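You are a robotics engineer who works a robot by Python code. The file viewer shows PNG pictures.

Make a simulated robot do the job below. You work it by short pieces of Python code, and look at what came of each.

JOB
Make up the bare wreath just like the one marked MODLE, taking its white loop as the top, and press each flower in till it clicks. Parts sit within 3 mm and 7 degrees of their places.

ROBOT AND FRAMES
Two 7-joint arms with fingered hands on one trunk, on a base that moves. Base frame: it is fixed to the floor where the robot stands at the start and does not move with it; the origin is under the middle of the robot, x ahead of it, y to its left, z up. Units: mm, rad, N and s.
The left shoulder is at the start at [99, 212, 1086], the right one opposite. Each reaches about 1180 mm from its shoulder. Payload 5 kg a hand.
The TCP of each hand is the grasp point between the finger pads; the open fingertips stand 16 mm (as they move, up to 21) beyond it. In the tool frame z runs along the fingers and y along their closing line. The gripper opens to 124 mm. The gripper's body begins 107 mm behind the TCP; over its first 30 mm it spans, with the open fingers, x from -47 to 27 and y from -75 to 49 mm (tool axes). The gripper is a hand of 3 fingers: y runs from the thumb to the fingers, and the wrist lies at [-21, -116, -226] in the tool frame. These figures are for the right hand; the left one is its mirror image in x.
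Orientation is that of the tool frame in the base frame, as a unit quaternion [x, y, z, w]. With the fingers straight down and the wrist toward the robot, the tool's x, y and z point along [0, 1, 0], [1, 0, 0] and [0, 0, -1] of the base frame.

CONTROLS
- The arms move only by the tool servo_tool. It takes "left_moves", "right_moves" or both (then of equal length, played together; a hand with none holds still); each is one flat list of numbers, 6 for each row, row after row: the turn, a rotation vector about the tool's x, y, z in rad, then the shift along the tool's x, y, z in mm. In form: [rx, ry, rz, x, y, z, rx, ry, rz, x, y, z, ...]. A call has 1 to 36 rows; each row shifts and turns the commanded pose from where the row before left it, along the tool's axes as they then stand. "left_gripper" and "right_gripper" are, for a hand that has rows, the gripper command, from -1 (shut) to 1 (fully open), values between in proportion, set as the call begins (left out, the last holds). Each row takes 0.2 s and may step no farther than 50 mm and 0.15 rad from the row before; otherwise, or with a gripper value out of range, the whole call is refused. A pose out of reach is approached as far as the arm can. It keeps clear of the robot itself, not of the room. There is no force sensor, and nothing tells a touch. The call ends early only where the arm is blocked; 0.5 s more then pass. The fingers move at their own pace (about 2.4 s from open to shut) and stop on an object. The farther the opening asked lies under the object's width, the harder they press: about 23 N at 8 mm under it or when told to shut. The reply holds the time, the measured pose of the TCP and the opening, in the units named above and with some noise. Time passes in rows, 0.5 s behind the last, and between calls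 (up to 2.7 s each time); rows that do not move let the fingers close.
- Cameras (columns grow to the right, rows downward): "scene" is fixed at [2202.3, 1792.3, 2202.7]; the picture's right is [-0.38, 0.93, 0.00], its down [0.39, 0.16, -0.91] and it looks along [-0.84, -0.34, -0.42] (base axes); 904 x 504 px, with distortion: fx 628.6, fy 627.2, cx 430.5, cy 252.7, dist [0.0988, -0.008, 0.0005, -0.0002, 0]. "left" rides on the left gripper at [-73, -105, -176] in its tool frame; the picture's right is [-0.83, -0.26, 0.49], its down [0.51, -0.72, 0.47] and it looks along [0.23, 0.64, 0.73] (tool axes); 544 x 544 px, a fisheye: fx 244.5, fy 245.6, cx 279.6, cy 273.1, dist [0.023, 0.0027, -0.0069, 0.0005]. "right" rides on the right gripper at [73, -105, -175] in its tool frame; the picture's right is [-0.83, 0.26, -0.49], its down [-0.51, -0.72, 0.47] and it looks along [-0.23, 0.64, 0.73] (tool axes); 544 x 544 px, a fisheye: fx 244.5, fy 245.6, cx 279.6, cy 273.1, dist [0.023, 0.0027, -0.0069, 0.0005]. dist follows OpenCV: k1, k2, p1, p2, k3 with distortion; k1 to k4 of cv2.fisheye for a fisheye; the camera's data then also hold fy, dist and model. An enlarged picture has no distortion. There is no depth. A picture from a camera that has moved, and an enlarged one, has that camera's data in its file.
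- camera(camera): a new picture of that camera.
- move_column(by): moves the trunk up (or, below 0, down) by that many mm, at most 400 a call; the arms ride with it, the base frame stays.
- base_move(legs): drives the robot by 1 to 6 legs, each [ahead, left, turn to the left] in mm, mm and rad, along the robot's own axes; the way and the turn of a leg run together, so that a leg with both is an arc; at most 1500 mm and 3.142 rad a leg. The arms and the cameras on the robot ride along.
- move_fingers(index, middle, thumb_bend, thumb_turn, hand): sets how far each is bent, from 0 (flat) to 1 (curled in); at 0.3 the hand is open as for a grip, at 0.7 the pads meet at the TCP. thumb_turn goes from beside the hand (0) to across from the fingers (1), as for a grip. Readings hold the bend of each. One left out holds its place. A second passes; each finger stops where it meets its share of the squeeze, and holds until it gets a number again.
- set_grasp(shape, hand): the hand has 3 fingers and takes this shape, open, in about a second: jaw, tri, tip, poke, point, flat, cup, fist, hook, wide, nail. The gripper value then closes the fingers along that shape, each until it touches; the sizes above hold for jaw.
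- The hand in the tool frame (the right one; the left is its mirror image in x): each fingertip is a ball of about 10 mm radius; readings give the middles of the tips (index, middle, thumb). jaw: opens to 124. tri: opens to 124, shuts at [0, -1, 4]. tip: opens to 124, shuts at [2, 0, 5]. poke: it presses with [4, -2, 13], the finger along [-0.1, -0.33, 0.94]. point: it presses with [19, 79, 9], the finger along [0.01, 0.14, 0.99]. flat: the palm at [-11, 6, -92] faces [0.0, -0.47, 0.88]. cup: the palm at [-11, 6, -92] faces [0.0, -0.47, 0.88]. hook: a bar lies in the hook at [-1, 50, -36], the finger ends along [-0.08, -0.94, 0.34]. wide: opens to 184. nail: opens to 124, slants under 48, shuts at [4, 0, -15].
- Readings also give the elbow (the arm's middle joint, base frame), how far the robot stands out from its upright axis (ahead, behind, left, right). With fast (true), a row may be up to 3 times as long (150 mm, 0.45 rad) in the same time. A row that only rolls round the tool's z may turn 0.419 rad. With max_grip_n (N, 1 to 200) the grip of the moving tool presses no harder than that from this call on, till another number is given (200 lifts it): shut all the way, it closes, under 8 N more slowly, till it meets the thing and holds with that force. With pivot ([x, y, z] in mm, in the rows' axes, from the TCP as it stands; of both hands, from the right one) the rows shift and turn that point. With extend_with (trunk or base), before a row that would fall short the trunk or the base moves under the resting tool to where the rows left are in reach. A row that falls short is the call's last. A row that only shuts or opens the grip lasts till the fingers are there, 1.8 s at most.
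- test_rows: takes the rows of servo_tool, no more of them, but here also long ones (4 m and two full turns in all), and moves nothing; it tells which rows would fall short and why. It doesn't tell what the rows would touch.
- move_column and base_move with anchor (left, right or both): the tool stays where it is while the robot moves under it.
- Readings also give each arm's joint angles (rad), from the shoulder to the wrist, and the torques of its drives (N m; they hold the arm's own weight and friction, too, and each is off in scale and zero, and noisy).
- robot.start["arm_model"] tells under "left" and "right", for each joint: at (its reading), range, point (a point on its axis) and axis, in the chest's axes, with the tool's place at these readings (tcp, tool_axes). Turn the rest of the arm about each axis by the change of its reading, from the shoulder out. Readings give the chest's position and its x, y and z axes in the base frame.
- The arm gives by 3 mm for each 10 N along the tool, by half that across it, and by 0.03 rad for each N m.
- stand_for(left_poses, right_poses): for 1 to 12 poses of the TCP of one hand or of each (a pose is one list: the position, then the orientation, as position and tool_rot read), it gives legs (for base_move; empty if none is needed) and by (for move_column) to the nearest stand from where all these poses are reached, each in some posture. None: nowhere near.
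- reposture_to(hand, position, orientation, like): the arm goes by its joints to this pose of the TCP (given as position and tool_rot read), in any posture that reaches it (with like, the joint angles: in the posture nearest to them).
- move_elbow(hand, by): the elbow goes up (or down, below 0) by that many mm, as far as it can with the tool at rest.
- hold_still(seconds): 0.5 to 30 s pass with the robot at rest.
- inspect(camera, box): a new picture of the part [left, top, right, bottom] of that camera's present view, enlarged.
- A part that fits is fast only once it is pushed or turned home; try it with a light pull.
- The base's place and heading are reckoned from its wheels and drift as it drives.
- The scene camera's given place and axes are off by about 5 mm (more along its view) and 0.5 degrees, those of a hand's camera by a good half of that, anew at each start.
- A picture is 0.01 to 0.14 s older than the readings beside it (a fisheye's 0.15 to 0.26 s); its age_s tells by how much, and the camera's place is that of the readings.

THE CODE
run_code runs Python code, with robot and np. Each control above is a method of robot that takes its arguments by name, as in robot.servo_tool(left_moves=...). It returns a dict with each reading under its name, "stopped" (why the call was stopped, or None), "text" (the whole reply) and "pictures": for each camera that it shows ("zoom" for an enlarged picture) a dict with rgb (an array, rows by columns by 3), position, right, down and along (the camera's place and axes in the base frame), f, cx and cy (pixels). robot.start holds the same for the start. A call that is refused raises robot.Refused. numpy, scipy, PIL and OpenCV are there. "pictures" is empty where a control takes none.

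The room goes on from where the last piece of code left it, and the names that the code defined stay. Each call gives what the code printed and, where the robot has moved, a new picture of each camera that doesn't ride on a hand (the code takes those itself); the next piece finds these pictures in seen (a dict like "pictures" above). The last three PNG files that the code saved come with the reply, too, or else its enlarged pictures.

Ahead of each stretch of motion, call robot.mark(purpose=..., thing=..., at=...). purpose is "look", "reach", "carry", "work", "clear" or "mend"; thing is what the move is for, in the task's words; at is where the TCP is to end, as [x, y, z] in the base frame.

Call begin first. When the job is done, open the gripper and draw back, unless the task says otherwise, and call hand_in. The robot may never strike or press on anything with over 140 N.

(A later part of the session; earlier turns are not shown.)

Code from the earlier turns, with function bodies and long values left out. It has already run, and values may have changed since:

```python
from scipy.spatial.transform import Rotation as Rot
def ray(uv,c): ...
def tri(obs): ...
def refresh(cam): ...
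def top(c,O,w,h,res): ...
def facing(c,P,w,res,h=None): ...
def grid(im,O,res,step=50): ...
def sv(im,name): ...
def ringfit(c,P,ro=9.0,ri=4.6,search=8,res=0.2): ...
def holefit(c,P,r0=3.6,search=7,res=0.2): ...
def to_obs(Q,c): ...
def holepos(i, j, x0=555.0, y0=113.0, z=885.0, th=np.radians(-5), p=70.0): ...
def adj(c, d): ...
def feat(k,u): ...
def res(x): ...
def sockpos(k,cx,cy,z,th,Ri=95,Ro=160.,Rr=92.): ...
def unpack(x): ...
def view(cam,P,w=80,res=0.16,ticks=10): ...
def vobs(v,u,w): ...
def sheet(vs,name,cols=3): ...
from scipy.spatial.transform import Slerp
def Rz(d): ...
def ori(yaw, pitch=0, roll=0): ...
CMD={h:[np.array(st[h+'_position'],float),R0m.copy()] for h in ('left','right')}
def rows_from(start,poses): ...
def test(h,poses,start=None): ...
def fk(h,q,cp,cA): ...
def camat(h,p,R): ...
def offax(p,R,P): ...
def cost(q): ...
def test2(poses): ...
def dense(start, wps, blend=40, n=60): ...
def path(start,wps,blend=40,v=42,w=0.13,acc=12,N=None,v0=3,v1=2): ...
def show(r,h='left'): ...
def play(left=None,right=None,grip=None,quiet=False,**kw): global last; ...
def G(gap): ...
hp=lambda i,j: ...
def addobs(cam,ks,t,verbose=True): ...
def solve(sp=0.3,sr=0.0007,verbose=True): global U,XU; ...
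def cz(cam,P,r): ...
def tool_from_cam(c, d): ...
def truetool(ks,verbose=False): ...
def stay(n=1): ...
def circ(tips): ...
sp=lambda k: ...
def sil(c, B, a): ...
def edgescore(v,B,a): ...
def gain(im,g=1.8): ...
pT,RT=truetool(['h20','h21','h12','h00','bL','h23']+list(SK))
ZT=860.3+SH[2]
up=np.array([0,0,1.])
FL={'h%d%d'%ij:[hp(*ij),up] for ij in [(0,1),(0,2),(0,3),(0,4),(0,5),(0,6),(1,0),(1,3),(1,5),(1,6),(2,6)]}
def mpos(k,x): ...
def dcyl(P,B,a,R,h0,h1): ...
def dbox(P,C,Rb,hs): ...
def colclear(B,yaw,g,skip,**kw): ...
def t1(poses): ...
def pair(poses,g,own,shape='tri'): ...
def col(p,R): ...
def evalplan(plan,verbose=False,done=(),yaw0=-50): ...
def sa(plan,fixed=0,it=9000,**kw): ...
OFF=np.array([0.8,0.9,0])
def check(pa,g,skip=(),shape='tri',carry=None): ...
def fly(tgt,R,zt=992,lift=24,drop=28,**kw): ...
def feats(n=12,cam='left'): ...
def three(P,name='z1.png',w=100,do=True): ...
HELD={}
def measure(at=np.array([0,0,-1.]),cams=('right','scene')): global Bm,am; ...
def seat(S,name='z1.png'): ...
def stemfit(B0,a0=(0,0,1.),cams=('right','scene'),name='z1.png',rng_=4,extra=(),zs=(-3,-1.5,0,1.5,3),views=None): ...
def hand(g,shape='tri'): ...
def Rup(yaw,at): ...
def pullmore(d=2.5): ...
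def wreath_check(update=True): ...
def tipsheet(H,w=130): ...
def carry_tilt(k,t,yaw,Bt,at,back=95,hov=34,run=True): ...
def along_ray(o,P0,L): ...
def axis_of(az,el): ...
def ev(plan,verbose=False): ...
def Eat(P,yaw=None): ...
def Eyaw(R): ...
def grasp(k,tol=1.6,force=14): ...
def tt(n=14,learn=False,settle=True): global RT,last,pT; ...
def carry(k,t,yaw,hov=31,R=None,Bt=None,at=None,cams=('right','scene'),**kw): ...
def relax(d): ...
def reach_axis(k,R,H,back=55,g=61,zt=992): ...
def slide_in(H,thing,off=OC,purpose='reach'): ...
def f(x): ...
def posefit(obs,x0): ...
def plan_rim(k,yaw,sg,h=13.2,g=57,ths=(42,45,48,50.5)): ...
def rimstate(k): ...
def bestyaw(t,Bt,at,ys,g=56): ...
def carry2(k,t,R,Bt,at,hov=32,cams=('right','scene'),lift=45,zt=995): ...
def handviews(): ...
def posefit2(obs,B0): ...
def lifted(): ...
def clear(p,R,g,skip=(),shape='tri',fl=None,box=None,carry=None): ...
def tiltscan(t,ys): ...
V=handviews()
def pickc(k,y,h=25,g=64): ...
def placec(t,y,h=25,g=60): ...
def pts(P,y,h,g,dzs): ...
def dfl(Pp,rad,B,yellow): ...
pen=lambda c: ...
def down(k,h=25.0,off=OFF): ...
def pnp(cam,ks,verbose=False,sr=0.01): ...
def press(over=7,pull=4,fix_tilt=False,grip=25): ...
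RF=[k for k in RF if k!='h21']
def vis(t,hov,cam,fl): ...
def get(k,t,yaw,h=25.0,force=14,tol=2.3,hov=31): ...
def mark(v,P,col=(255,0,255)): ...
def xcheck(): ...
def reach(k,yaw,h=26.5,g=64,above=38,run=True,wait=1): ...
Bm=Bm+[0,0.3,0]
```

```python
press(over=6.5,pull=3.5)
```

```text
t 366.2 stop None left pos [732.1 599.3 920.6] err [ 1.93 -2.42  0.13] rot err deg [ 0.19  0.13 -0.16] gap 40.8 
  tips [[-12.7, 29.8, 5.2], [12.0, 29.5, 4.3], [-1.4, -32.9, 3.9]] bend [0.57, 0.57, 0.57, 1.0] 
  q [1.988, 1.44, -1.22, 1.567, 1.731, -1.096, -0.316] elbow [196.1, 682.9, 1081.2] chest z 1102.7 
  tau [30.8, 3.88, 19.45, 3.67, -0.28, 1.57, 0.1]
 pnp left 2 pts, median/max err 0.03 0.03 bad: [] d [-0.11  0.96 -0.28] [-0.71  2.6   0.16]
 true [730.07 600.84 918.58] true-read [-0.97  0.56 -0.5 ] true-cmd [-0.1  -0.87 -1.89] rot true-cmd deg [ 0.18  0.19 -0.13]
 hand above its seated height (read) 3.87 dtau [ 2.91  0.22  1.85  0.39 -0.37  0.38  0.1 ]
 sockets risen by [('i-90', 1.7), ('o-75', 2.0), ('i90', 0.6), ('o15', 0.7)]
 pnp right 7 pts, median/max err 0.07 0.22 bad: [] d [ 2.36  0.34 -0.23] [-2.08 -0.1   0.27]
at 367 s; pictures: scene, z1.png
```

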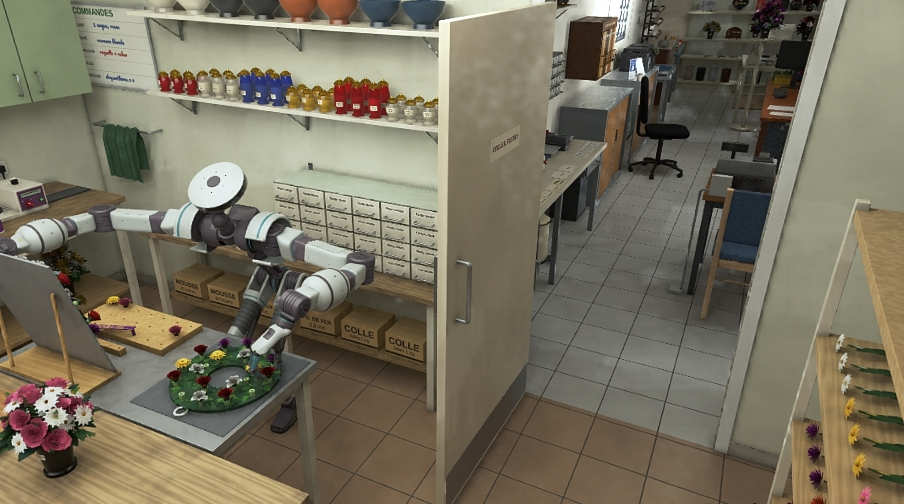

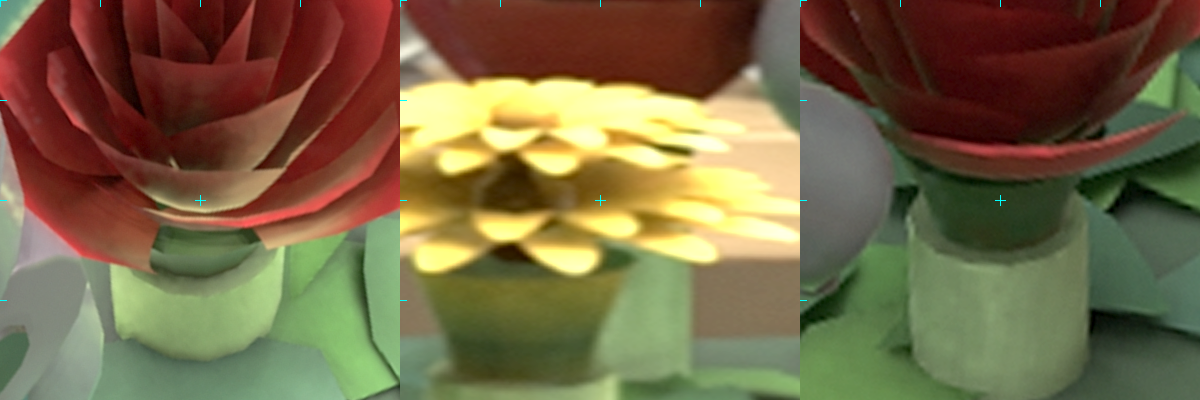

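```python
relax(4)
last=robot.hold_still(seconds=0.5)
pnp('right',[k for k in RF if k not in FL]); refresh('left')
B5=FL['W5'][0]; print(B5)
V=[view(c,B5,80,0.16) for c in('left','right','scene')]; sheet(V,'z1.png')
```

```text
pnp right 7 pts, median/max err 0.03 0.07 bad: [] d [2.78 0.59 0.29] [-1.55 -1.21  0.22]
[ 752.53 -353.65  874.54]
Traceback (most recent call last):
  File "code165", line 5, in <module>
    V=[view(c,B5,80,0.16) for c in('left','right','scene')]; sheet(V,'z1.png')
       ~~~~^^^^^^^^^^^^^^
  File "code10", line 4, in view
    c=cz(cam,P,w*0.55); im,ex,ey=facing(c,P,w,res); im=im.copy(); n=im.shape[0]; m=(n-1)/2
  File "code23", line 26, in cz
    def cz(cam,P,r): return adj(zoom(cam,P,r),U[cam]+DC[cam])
                                ~~~~^^^^^^^^^
  File "code6", line 12, in zoom
    return robot.inspect(camera=cam,box=box)['pictures']['zoom']
           ~~~~~~~~~~~~~^^^^^^^^^^^^^^^^^^^^
Refused: the op, or a key or number that it needs
at 368 s; pictures: scene, 3805_zoom.png, 3806_zoom.png, 3807_zoom.png
```

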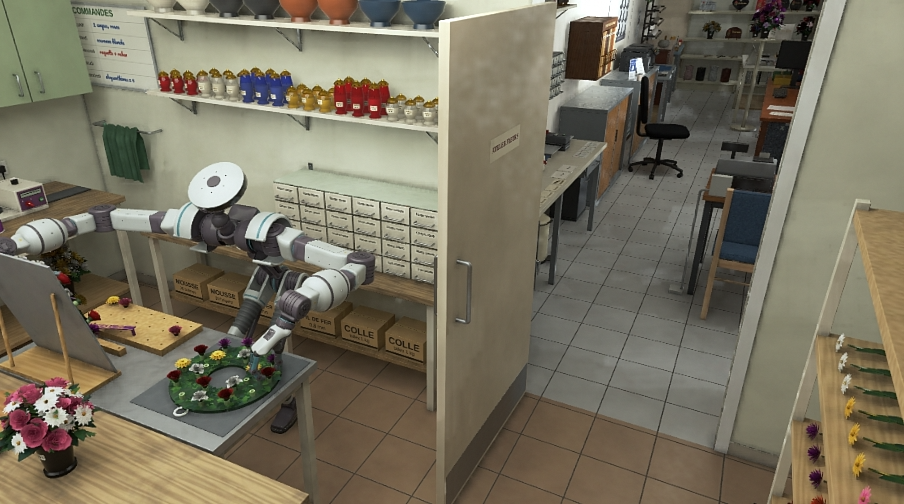

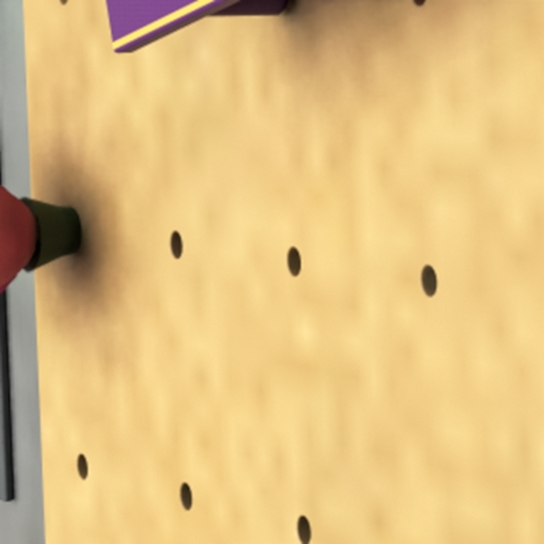

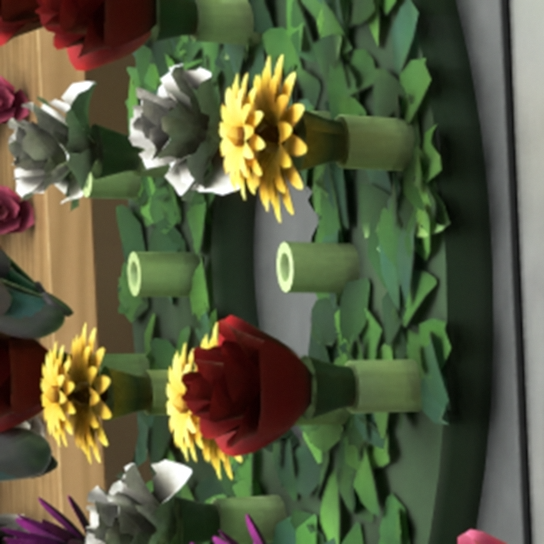

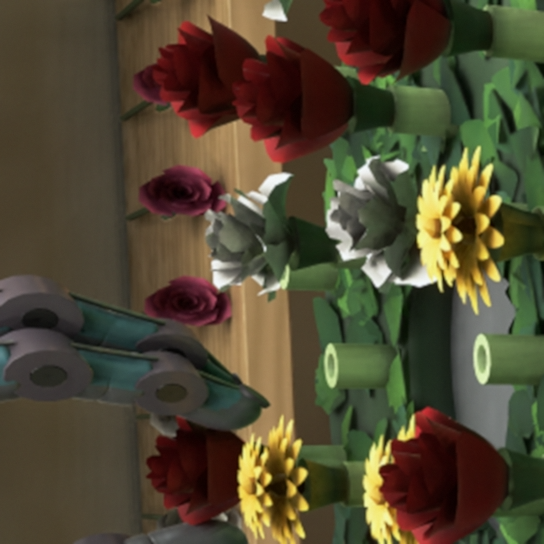

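```python
V=[view('right',B5,80,0.16),view('right',B5+[0,0,20],260,0.52)]; sheet(V,'z1.png')
```

```text
at 368 s; pictures: z1.png
```

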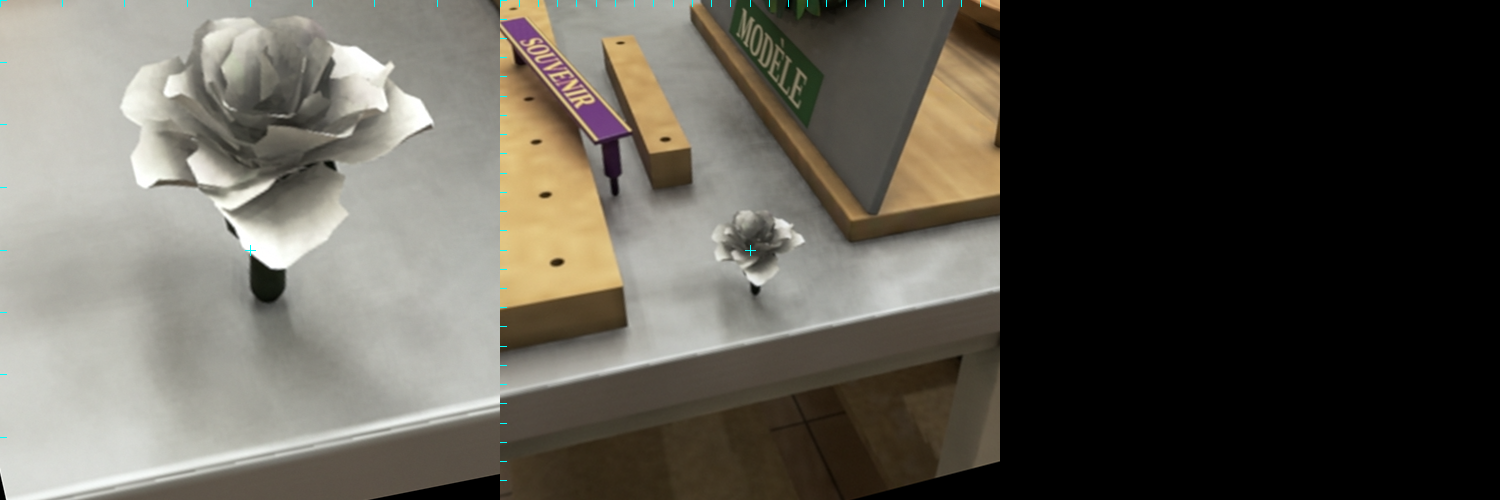

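```python
o=vobs(V[0],267,285); d=ray(*o); C=o[1]['position']; Q=C+d*(ZT+3-C[2])/d[2]; print(Q,Q-B5,d)
FL['W5'][0]=np.array([Q[0],Q[1],874.5])
print([(y,min(clear(FL['W5'][0]+[0,0,25+dz]-ori(y)@OFF,ori(y),66,('W5','table')) for dz in (0,15,30,45))[:2]) for y in (-20,-8,0,8,15)])
print([(y,placec('o15',y)) for y in (0,4,8,12,16)])
reach('W5',0,g=66,above=42,run=False)
```

```text
[ 757.84 -348.23  861.54] [  5.32   5.43 -13.  ] [ 0.3   0.72 -0.63]
[(-20, (19.2, 'board')), (-8, (18.0, 'board')), (0, (18.2, 'board')), (8, (19.4, 'board')), (15, (21.8, 'board'))]
[(0, (10.7, 'i0')), (4, (14.1, 'i0')), (8, (17.4, 'i0')), (12, (18.8, 'o45')), (16, (15.6, 'o45'))]
 rows 28 min clearance (-11.1, 'model', 11) at row 22
every row is in reach
at 368 s; pictures: scene
```

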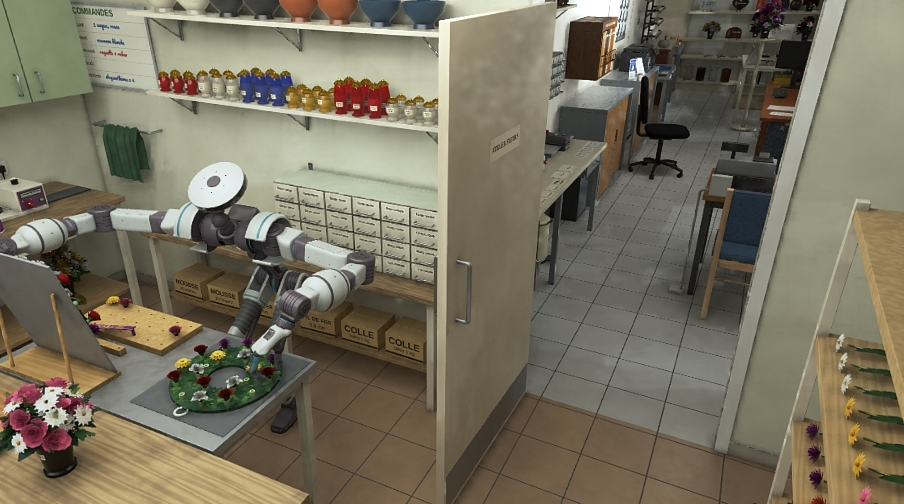

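```python
k='W5'; R=ori(0); above=40; tgt=FL[k][0]+[0,0,25.5+above]-R@OFF-Eyaw(R); p0,R1=CMD['left']
sl=Slerp([0,1],Rot.from_matrix([R1,R]))
pa=path(CMD['left'],[([p0[0],p0[1],990],R1),([665,-250,990],sl(0.9).as_matrix()),([tgt[0]-10,tgt[1]-5,975],R),(tgt,R)],blend=[(990-p0[2]-24,80),(250,70),(45,30)])
for p,Q in pa: print(p.round(0),clear(p+Eyaw(Q),Q,66,('table',))[:2])
print(t1(pa))
```

```text
[730. 602. 925.] (5.7, 'o-105')
[730. 601. 946.] (13.4, 'o-105')
[729. 587. 974.] (39.3, 'o-105')
[726. 548. 988.] (50.4, 'o-135')
[723. 507. 990.] (53.6, 'i-120')
[720. 465. 990.] (52.1, 'i180')
[717. 424. 990.] (52.0, 'i180')
[713. 382. 990.] (54.3, 'i120')
[710. 340. 990.] (52.6, 'o135')
[707. 299. 990.] (52.0, 'o75')
[704. 257. 990.] (54.9, 'o75')
[701. 216. 990.] (72.5, 'o75')
[697. 174. 990.] (75.4, 'h10')
[694. 132. 990.] (58.1, 'h10')
[691.  91. 990.] (56.2, 'h10')
[688.  49. 990.] (63.8, 'h10')
[685.   8. 990.] (62.5, 'rib')
[682. -34. 990.] (59.6, 'rib')
[680. -76. 990.] (59.7, 'rib')
[ 678. -118.  989.] (60.2, 'rib')
[ 678. -159.  989.] (61.4, 'rib')
[ 680. -201.  988.] (63.1, 'rib')
[ 685. -242.  987.] (56.4, 'model')
[ 696. -283.  984.] (47.9, 'model')
[ 717. -315.  980.] (47.6, 'model')
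[ 737. -337.  973.] (46.2, 'model')
[ 751. -348.  959.] (37.6, 'W5')
[ 756. -348.  946.] (26.9, 'W5')
[ 758. -347.  940.] (22.8, 'W5')
every row is in reach
at 368 s; pictures: scene
```

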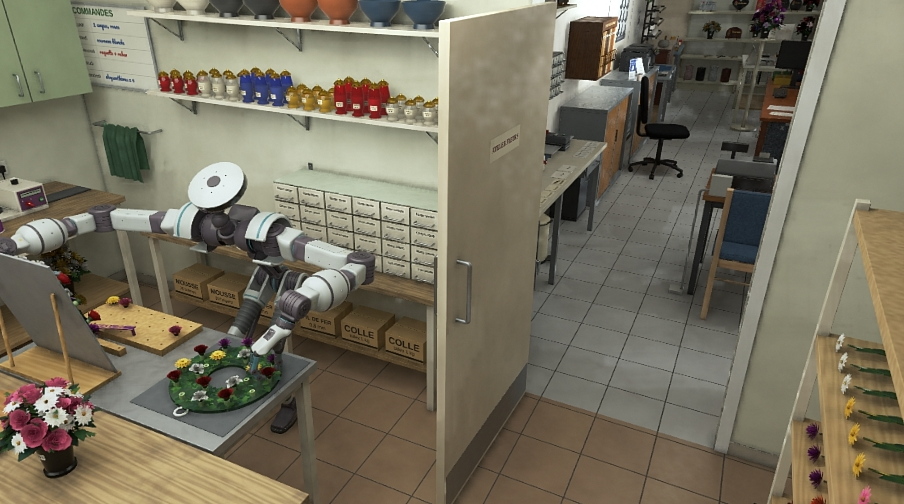

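```python
robot.mark(purpose='reach',thing='white flower',at=(tgt-[0,0,above]).tolist())
r=play(stay(1)+pa+[pa[-1]],grip=G(67.4)); wreath_check(); tt(); print(' flower in tool',(FL[k][0]-pT)@RT)
pnp('right',[k_ for k_ in RF if k_ not in FL])
V=[view(c,FL['W5'][0],80,0.16) for c in('left','right')]; sheet(V,'z1.png')
```

```text
t 375.2 stop None left pos [ 755.8 -347.8  941.1] err [-1.74 -0.77  1.4 ] rot err deg [-0.08  0.08  0.  ] gap 66.2 
  tips [[-11.5, 43.9, 4.9], [11.5, 43.3, 4.8], [-0.6, -45.2, 4.2]] bend [0.48, 0.48, 0.49, 1.0] 
  q [2.309, -0.14, -1.55, 1.332, 1.04, -1.534, 1.475] elbow [563.2, 110.8, 1148.4] chest z 1106.2 
  tau [46.89, 0.76, 14.92, 2.99, -1.76, 0.54, 0.0]
 wreath shift [-0.13  0.06] deg 0.039 4 res 0.11
 pnp left 5 pts, median/max err 0.04 0.07 bad: [] d [-0.37 -0.82  0.72] [1.42 1.88 2.87]
 true [ 757.21 -348.53  940.89] true-read [ 1.34 -0.3   0.  ] true-cmd [-0.33 -1.5   1.19] rot true-cmd deg [-0.13  0.15 -0.26]
 flower in tool [ 0.46  0.8  66.39]
 pnp right 5 pts, median/max err 0.03 0.10 bad: [] d [2.48 0.67 1.05] [-1.57 -1.62  0.33]
at 376 s; pictures: scene, z1.png
```

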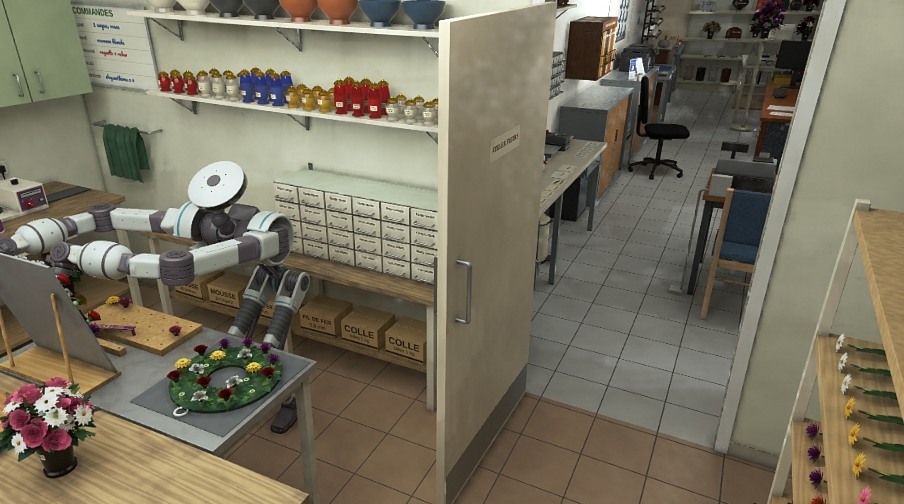

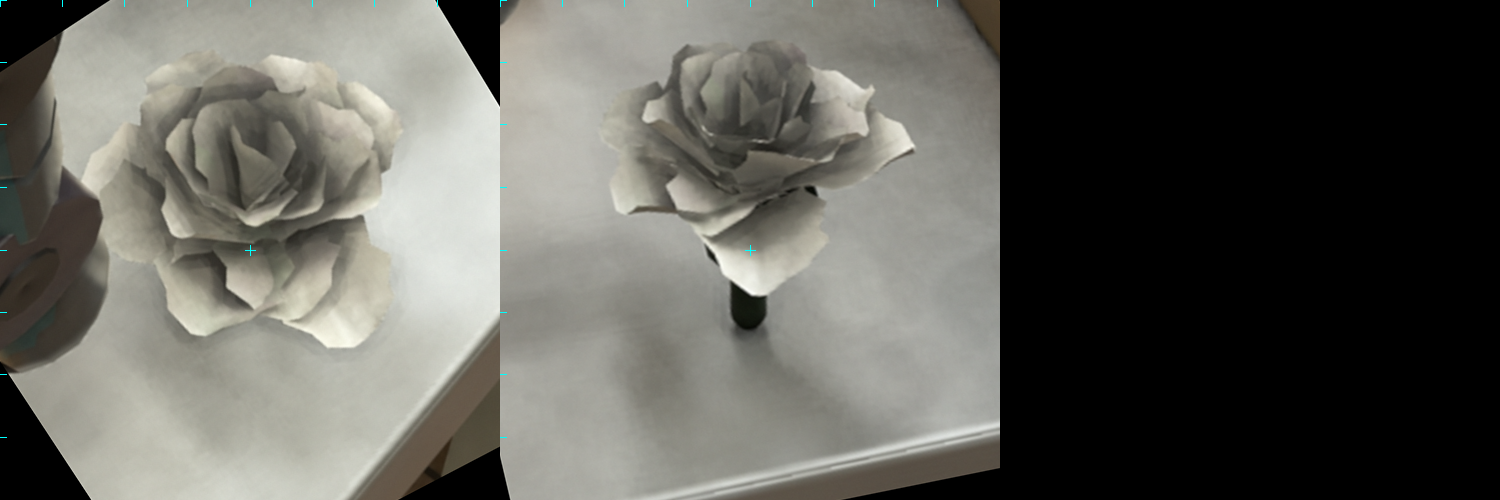

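```python
Pq=tri([vobs(V[0],234,146),vobs(V[1],245,88)]); print(Pq)
for v,uv in ((V[0],(243,200)),):
    o=vobs(v,*uv); d=ray(*o); C=o[1]['position']; print('outline centre at h=16',C+d*(874.5+16-C[2])/d[2], v['ex'],d)
o=vobs(V[1],248,312); d=ray(*o); C=o[1]['position']; print('tip',C+d*(ZT+3-C[2])/d[2]); print(FL['W5'][0])
# overlay of the assumed head cylinder
ims=[]
for v in V:
    v=dict(v,im=v['im'].copy())
    for hh,rr in ((14,26),(30,10)):
        for t_ in np.arange(0,6.28,0.2): mark(v,FL['W5'][0]+[rr*np.cos(t_),rr*np.sin(t_),hh])
    ims.append(v)
sheet(ims,'z1.png')
```

```text
(array([ 758.17, -345.35,  903.66]), [0.1, 0.1])
outline centre at h=16 [ 757.4  -347.33  890.5 ] [ 0.57 -0.82  0.  ] [ 0.4   0.28 -0.87]
tip [ 757.66 -348.02  861.54]
[ 757.84 -348.23  874.5 ]
at 376 s; pictures: z1.png
```

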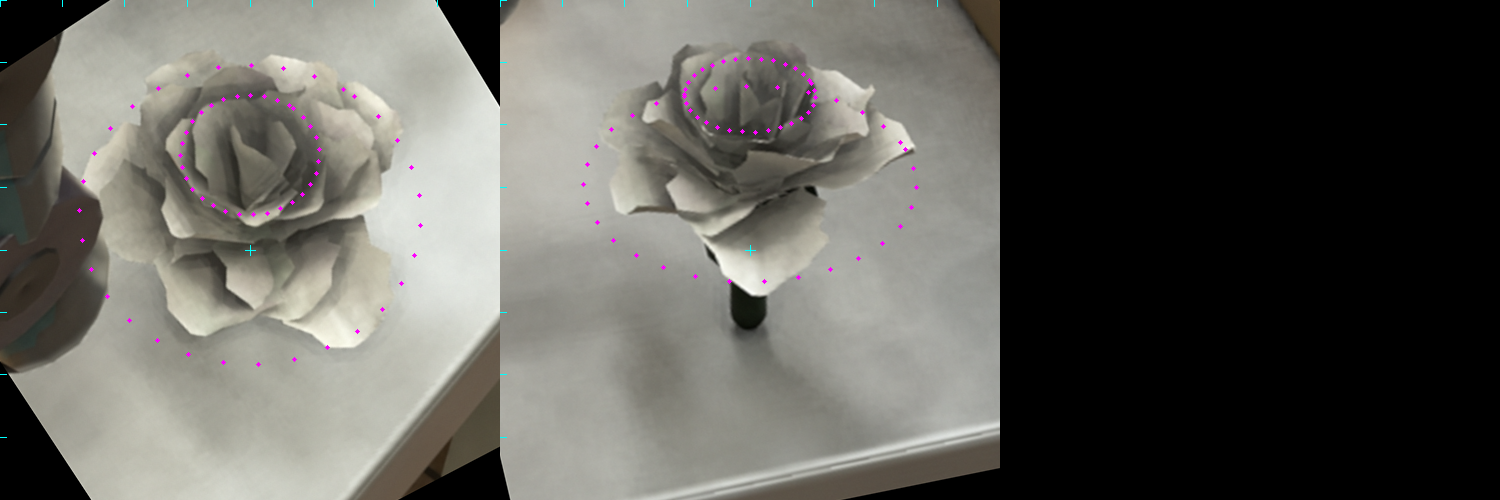

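```python
FL['W5'][0]=np.array([757.8,-346.7,874.5])
down('W5',h=25.5)
ok=grasp('W5',tol=2.0,force=12); print(ok,last['left_finger_gap'])
```

```text
t 377.1 stop None left pos [ 753.8 -347.6  900.3] err [-2.61 -1.36  1.49] rot err deg [-0.24  0.08  0.  ] gap 66.2 
  tips [[-11.5, 43.9, 4.9], [11.5, 43.3, 4.8], [-0.6, -45.2, 4.2]] bend [0.48, 0.48, 0.49, 1.0] 
  q [2.271, -0.134, -1.59, 1.353, 1.009, -1.506, 1.511] elbow [561.4, 111.9, 1127.5] chest z 1105.4 
  tau [46.93, -0.36, 14.31, 1.75, -1.89, 0.34, 0.13]
 pnp left 4 pts, median/max err 0.03 0.06 bad: [] d [ 0.51 -0.39  1.12] [ 2.5  -0.34  1.56]
 true [ 754.34 -348.27  899.59] true-read [ 1.34 -0.48 -0.65] true-cmd [-2.07 -2.03  0.78] rot true-cmd deg [-0.07  0.02 -0.27]
 flower in tool [ 1.62  3.46 25.08]
off centre [0.82 2.56]
 pnp right 5 pts, median/max err 0.03 0.13 bad: [] d [2.69 1.04 0.03] [-1.07 -0.94  0.46]
False 66.2
at 378 s; pictures: scene, z1.png
```

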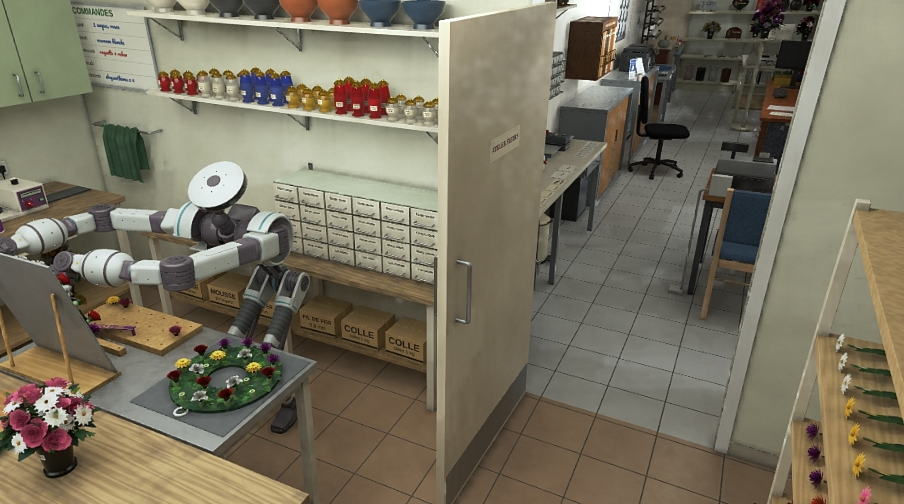

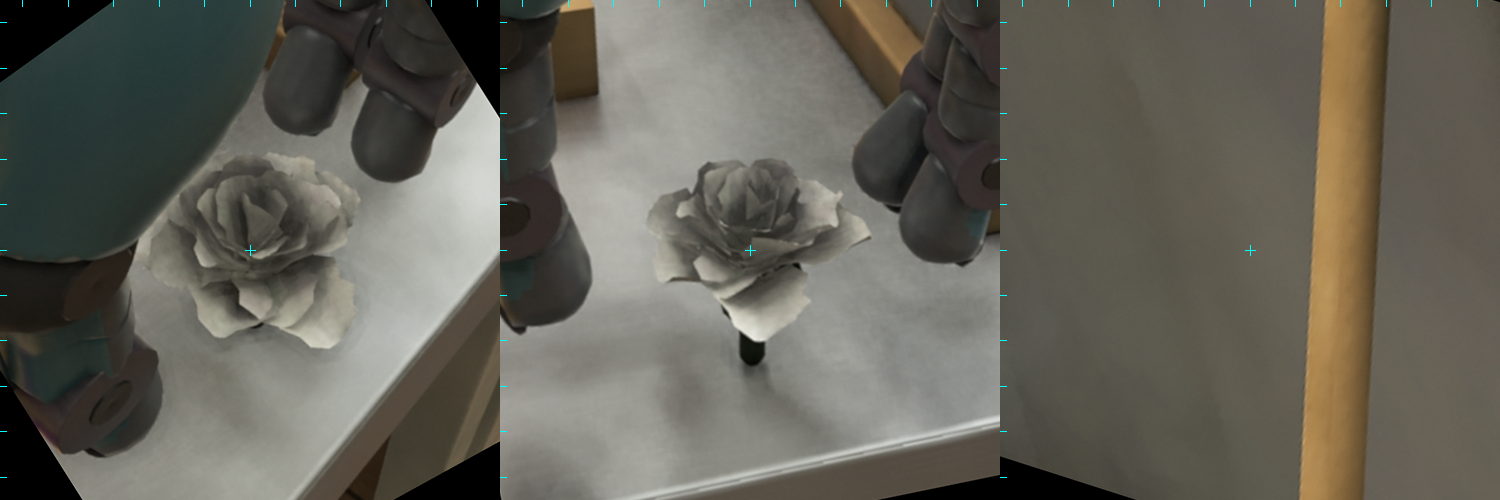

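```python
p0,R=CMD['left']; p1=p0+[2.8,0.4,0]
robot.mark(purpose='reach',thing='white flower',at=p1.tolist())
r=play([(p1,R)]*4,grip=-1,max_grip_n=10); tt(); print((FL['W5'][0]-pT)@RT, last['left_finger_gap']); three(FL['W5'][0]+[0,0,15],w=110)
```

```text
t 378.9 stop None left pos [ 756.  -347.8  900.2] err [-3.21 -1.96  1.39] rot err deg [-0.24  0.08  0.  ] gap 43.8 
  tips [[-11.8, 29.9, 4.8], [11.8, 27.8, 4.7], [-0.7, -36.1, 3.1]] bend [0.56, 0.58, 0.53, 1.0] 
  q [2.271, -0.136, -1.588, 1.344, 1.009, -1.504, 1.504] elbow [564.9, 108.0, 1130.6] chest z 1105.4 
  tau [48.11, 0.37, 15.58, 2.88, -1.62, 0.39, -0.08]
 pnp left 4 pts, median/max err 0.06 0.10 bad: [] d [ 0.13 -0.75  0.43] [2.77 0.14 2.11]
 true [ 757.48 -348.07  900.63] true-read [ 1.3  -0.61  0.19] true-cmd [-1.73 -2.23  1.82] rot true-cmd deg [-0.09  0.01 -0.28]
[ 1.41  0.32 26.12] 42.0
 pnp right 5 pts, median/max err 0.03 0.04 bad: [] d [2.82 0.97 0.15] [-1.12 -0.95  0.57]
at 379 s; pictures: scene, z1.png
```

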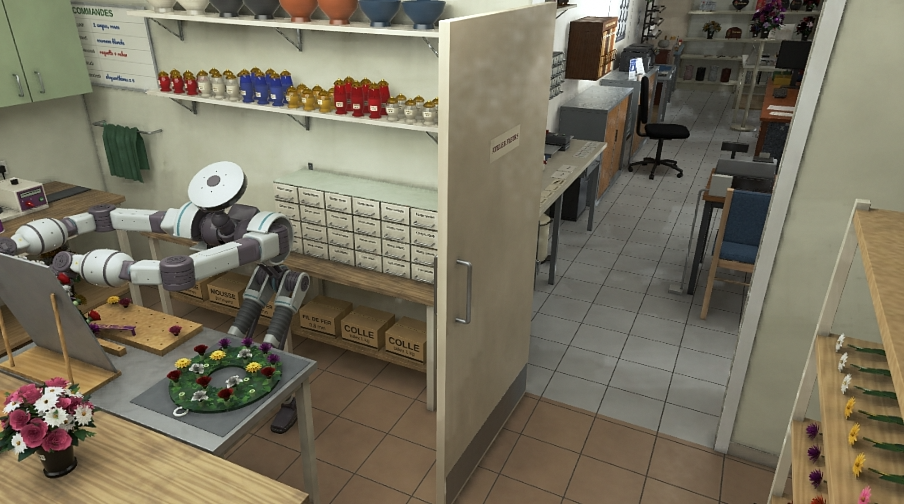

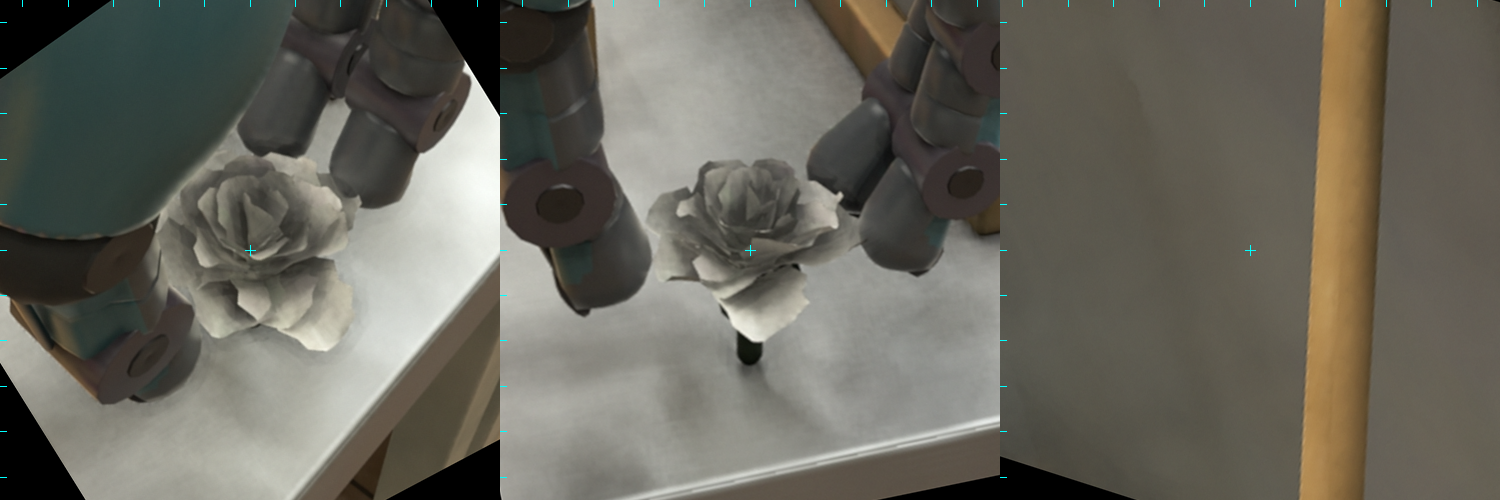

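```python
k='W5'; t='o15'; R=ori(10); Bt=np.array([1.2,0.3,25.2]); at=np.array([0,0,-1.]); p0,R1=CMD['left']
tgt=sp(t)+[0,0,32]-R@Bt-Eyaw(R)-[0,0,0.7]; keep=FL.pop(k)
pa=path(CMD['left'],[([p0[0]-5,p0[1],975],R1),([675,-270,1000],R1),([700,130,1000],R),([tgt[0],tgt[1],1000],R),(tgt,R)],blend=[(45,40),(60,150),(150,150),(80,1000-tgt[2]-8)])
cl=[clear(p+Eyaw(Q),Q,44,('table',),carry=(Bt,at))[:2] for p,Q in pa]; print(len(pa),cl); tx=t1(pa); print(tx)
if min(cl[1:])[0]>10 and 'short' not in tx and len(pa)<=36 and min(c[0] for c in cl if c[1]=='model')>25:
    HELD.update(k=k,t=t,Bt=Bt); robot.mark(purpose='carry',thing='white flower',at=tgt.tolist())
    r=play(pa,grip=-1,max_grip_n=14); tt(); measure()
else: FL[k]=keep
```

```text
26 [(30.1, 'easel'), (36.6, 'easel'), (39.5, 'model'), (44.9, 'model'), (56.0, 'model'), (53.4, 'rib'), (50.4, 'rib'), (47.5, 'rib'), (44.4, 'rib'), (41.6, 'rib'), (38.7, 'rib'), (45.9, 'rib'), (72.5, 'board'), (72.5, 'board'), (72.5, 'board'), (77.2, 'board'), (77.6, 'o75'), (48.3, 'o75'), (36.1, 'o75'), (38.3, 'o45'), (35.3, 'o45'), (35.2, 'o45'), (46.2, 'o45'), (34.5, 'sock o15'), (20.4, 'sock o15'), (14.3, 'sock o15')]
every row is in reach
t 385.1 stop None left pos [908.9 386.7 948.4] err [ 0.18 -1.92  1.36] rot err deg [ 0.07  0.09 -0.02] gap 41.5 
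  tips [[-11.3, 29.0, 4.7], [13.3, 27.8, 5.2], [0.4, -34.4, 2.3]] bend [0.57, 0.59, 0.56, 1.0] 
  q [2.304, 0.967, -1.522, 1.511, 1.182, -1.223, 0.77] elbow [399.4, 584.6, 1116.4] chest z 1094.1 
  tau [42.89, -5.14, 16.48, 1.39, -1.22, 1.18, 0.09]
 pnp left 3 pts, median/max err 0.02 0.02 bad: [] d [ 0.1  -0.5   1.92] [3.35 0.85 1.9 ]
 true [909.56 386.83 948.2 ] true-read [ 2.16  0.08 -1.05] true-cmd [ 0.84 -1.79  1.16] rot true-cmd deg [ 0.1   0.08 -0.23]
 pnp right 7 pts, median/max err 0.03 0.08 bad: [] d [2.78 0.45 0.46] [-1.57 -1.25  0.12]
 stem: base [910.05 386.72 922.79] tip [908.89 386.9  905.83] axis [ 0.07 -0.01  1.  ] tilt deg [ 3.89 -0.63] scores [2.43, 1.36]
 tip-socket [ 0.28 -0.78 14.99] in tool [-0.25  0.48 25.41]
at 386 s; pictures: scene, z1.png
```

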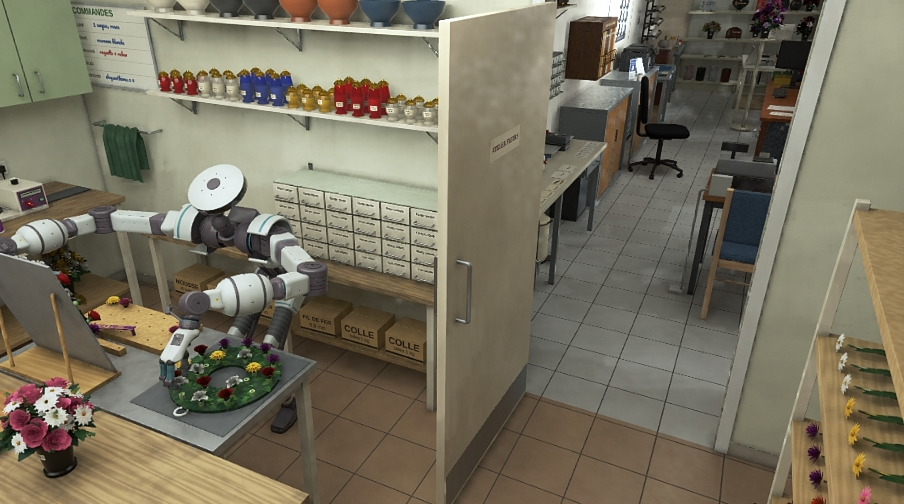

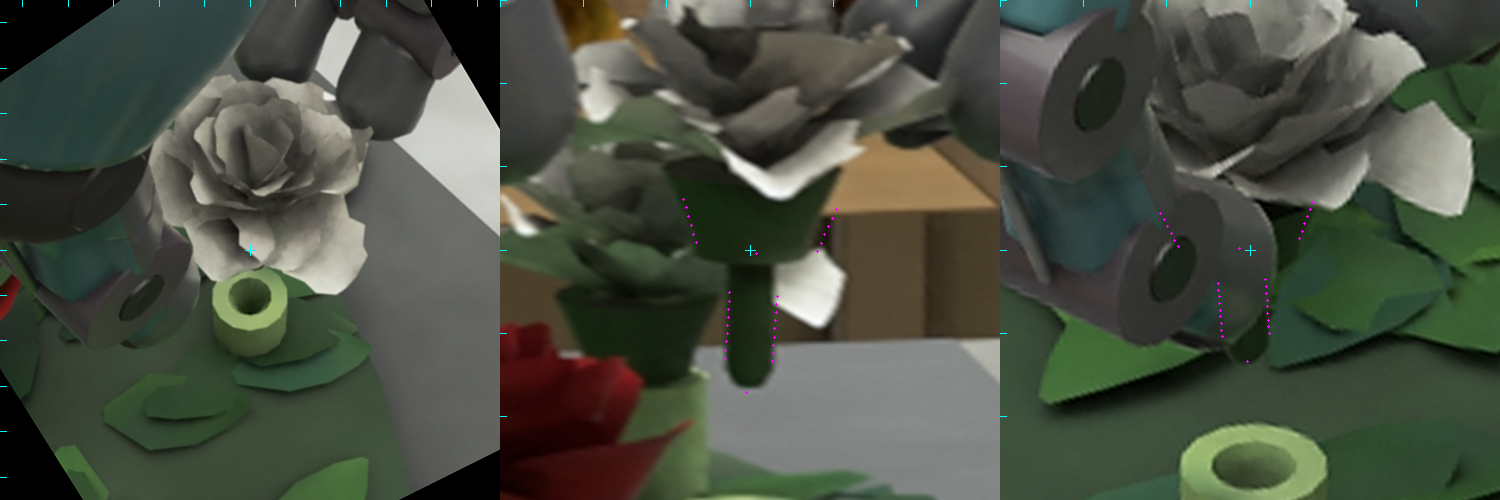

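```python
Bm=np.array([909.4,386.9,Bm[2]]); am=up.copy(); press(over=6.5,pull=4)
```

```text
t 388.2 stop None left pos [908.3 388.1 917.6] err [ 0.27 -0.56 -1.49] rot err deg [ 0.06  0.25 -0.18] gap 39.9 
  tips [[-13.2, 28.6, 5.1], [12.2, 26.9, 3.9], [1.0, -34.1, 2.9]] bend [0.58, 0.59, 0.57, 1.0] 
  q [2.253, 0.976, -1.515, 1.525, 1.15, -1.194, 0.789] elbow [397.3, 584.3, 1100.4] chest z 1094.0 
  tau [48.97, -4.59, 22.14, 3.8, -1.56, 2.15, 0.07]
 pnp left 2 pts, median/max err 0.04 0.04 bad: [] d [-0.34  0.47  1.4 ] [1.91 1.73 2.14]
 true [908.17 388.21 916.22] true-read [ 0.84  0.59 -1.08] true-cmd [ 0.14 -0.45 -2.87] rot true-cmd deg [ 0.14  0.02 -0.32]
 hand above its seated height (read) 0.95 dtau [ 5.59  0.94  4.33  0.73 -0.31  1.01 -0.07]
 sockets risen by [('i90', 0.7), ('i-90', 0.4), ('o-75', 0.5)]
 pnp right 7 pts, median/max err 0.07 0.14 bad: [] d [ 2.54  0.41 -0.22] [-1.96 -0.49  0.22]
at 389 s; pictures: scene, z1.png
```

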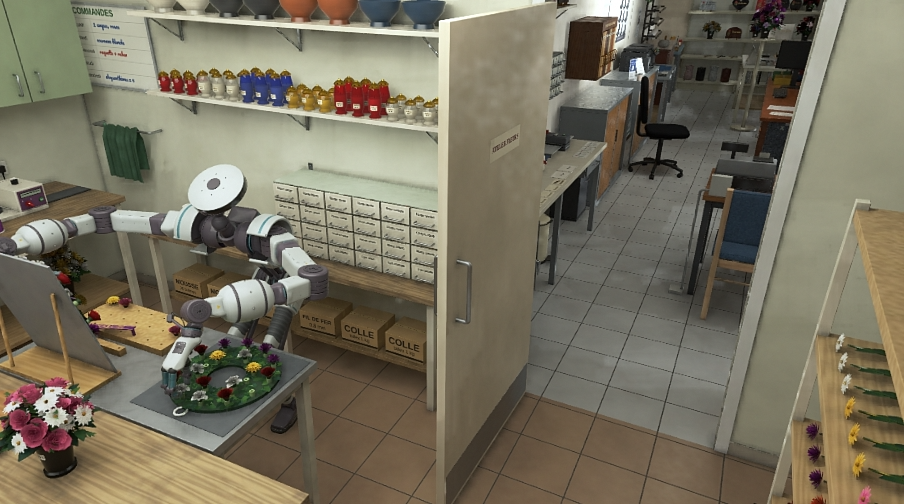

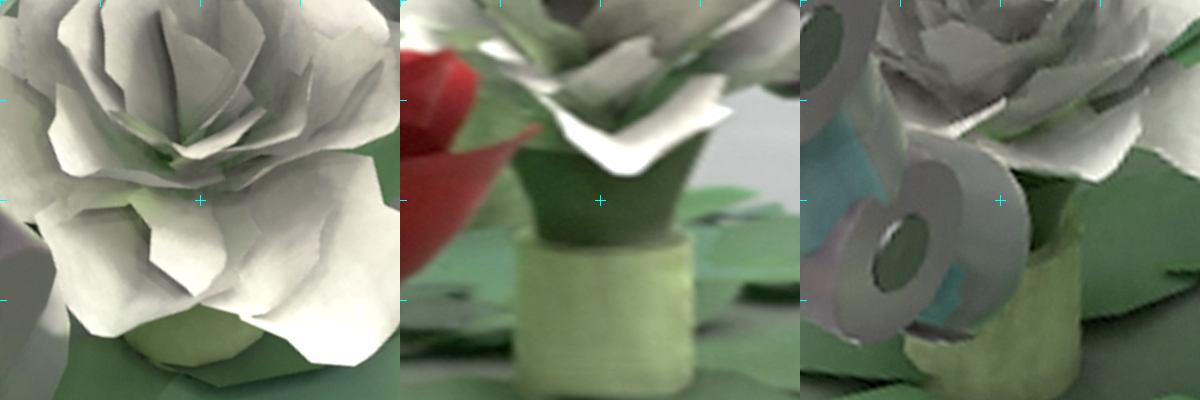

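```python
relax(2.5)
k='h06'
print([(y,min(clear(FL[k][0]+[0,0,18+dz]-ori(y)@OFF,ori(y),64,(k,'table','board')) for dz in (0,15,30))[:2]) for y in (-50,-40,-30,-20,-10,0,10)])
print([(y,placec('o-75',y,h=18)) for y in (20,25,30,35,40,45,50)])
p0,R1=CMD['left']
for y in (-40,-30,-20,-10,0):
    R=ori(y); tgt=FL[k][0]+[0,0,18+42]-R@OFF-Eyaw(R); sl=Slerp([0,1],Rot.from_matrix([R1,R]))
    pa=path(CMD['left'],[([p0[0],p0[1],990],R1),([670,150,990],sl(0.45).as_matrix()),([tgt[0],tgt[1],990],R),(tgt,R)],blend=[(990-p0[2]-24,80),(150,150),(80,990-tgt[2]-5)])
    print(y,check(pa[2:],64,('table',)),t1(pa))
print(robot.start['arm_model']['left'])
```

```text
[(-50, (12.3, 'h05')), (-40, (21.1, 'h05')), (-30, (29.6, 'h05')), (-20, (37.2, 'h05')), (-10, (39.2, 'h05')), (0, (32.1, 'h05')), (10, (24.8, 'h05'))]
[(20, (6.7, 'o-105')), (25, (10.4, 'o-105')), (30, (14.3, 'o-105')), (35, (18.4, 'o-105')), (40, (16.2, 'i-60')), (45, (11.9, 'i-60')), (50, (7.7, 'i-60'))]
 rows 23 min clearance (17.8, 'h06', 7) at row 22
-40 17.8 every row is in reach
 rows 23 min clearance (17.7, 'h06', 7) at row 22
-30 17.7 every row is in reach
 rows 23 min clearance (17.5, 'h06', 0) at row 22
-20 17.5 every row is in reach
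 rows 23 min clearance (17.4, 'h06', 0) at row 22
-10 17.4 every row is in reach
 rows 23 min clearance (17.2, 'h06', 0) at row 22
0 17.2 every row is in reach
{'at': [2.03959, 0.82484, -0.5681, 1.86227, 1.13254, -2.0101, 0.66916], 'range': [[-1.15192, 2.96706], [-0.40143, 2.56563], [-2.56563, 2.56563], [0.03491, 2.51327], [-2.86234, 2.86234], [-2.00713, 2.00713], [-3.00197, 3.00197]], 'point': [[20.0, 127.9, 0.0], [20.0, 211.7, 0.0], [106.9, 317.1, 44.0], [308.6, 550.0, 180.1], [300.7, 492.2, 313.8], [240.4, 323.8, 554.9], [293.0, 323.8, 539.0]], 'axis': [[0.0, -1.0, 0.0], [-0.4518, 0.0, 0.8921], [-0.6055, -0.7344, -0.3067], [0.7954, -0.5721, -0.2003], [0.2011, 0.5609, -0.8031], [-0.1802, -0.7847, -0.5931], [-0.957, 0.0004, 0.2902]], 'slides': [False, False, False, False, False, False, False], 'tcp': [466.8, 302.3, 441.1], 'tool_axes': [[0.0002, 1.0, -0.0007], [0.8077, 0.0002, 0.5896], [0.5896, -0.0007, -0.8077]]}
at 389 s; pictures: scene
```

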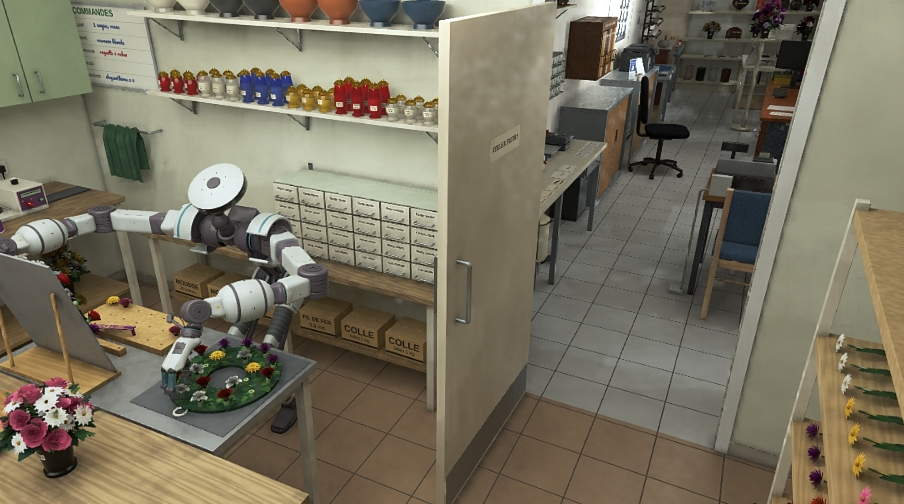

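```python
R=ori(-20); tgt=FL[k][0]+[0,0,18+42]-R@OFF-Eyaw(R); sl=Slerp([0,1],Rot.from_matrix([R1,R]))
pa=path(CMD['left'],[([p0[0],p0[1],990],R1),([670,150,990],sl(0.45).as_matrix()),([tgt[0],tgt[1],990],R),(tgt,R)],blend=[(990-p0[2]-24,80),(150,150),(80,990-tgt[2]-5)])
print([clear(p+Eyaw(Q),Q,64,('table',))[:2] for p,Q in pa])
robot.mark(purpose='reach',thing='yellow flower',at=(tgt-[0,0,42]).tolist())
r=play(stay(1)+pa+[pa[-1]],grip=G(64.4)); wreath_check(); tt(); print(' flower in tool',(FL[k][0]-pT)@RT)
three(FL[k][0]+[0,0,20],w=160)
```

```text
[(7.2, 'o15'), (14.3, 'o15'), (35.3, 'o15'), (49.3, 'o15'), (51.0, 'o45'), (51.0, 'o45'), (52.6, 'o75'), (53.5, 'o75'), (69.9, 'o75'), (68.7, 'h10'), (56.2, 'h10'), (56.2, 'h10'), (62.3, 'h10'), (61.3, 'rib'), (56.2, 'rib'), (60.9, 'rib'), (72.9, 'rib'), (86.3, 'rib'), (67.5, 'h05'), (56.6, 'h05'), (54.9, 'h05'), (48.1, 'h06'), (34.8, 'h06'), (22.8, 'h06'), (17.8, 'h06')]
t 396.1 stop None left pos [ 517.5 -306.   948.7] err [-1.28 -2.78  2.4 ] rot err deg [ 0.07 -0.09  0.05] gap 64.3 
  tips [[-11.7, 42.1, 5.0], [12.0, 41.7, 4.9], [-0.2, -42.9, 3.1]] bend [0.49, 0.49, 0.5, 1.0] 
  q [2.409, -0.009, -1.525, 1.988, 1.134, -1.581, 1.66] elbow [566.4, 170.5, 1188.0] chest z 1097.7 
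  tau [38.92, 2.09, 15.8, 0.91, -1.78, 0.22, 0.0]
 wreath shift [ 1.17 -1.12] deg -0.188 3 res 0.06
 pnp left 6 pts, median/max err 0.02 0.03 bad: [] d [-0.36  0.27  0.19] [1.47 0.04 4.11]
 true [ 517.87 -304.49  947.85] true-read [0.48 0.33 0.1 ] true-cmd [-0.91 -1.27  1.55] rot true-cmd deg [ 0.08  0.   -0.12]
 flower in tool [ 0.42  0.65 61.25]
 pnp right 7 pts, median/max err 0.06 0.13 bad: [] d [2.71 0.42 0.38] [-1.63 -1.26  0.01]
at 397 s; pictures: scene, z1.png
```

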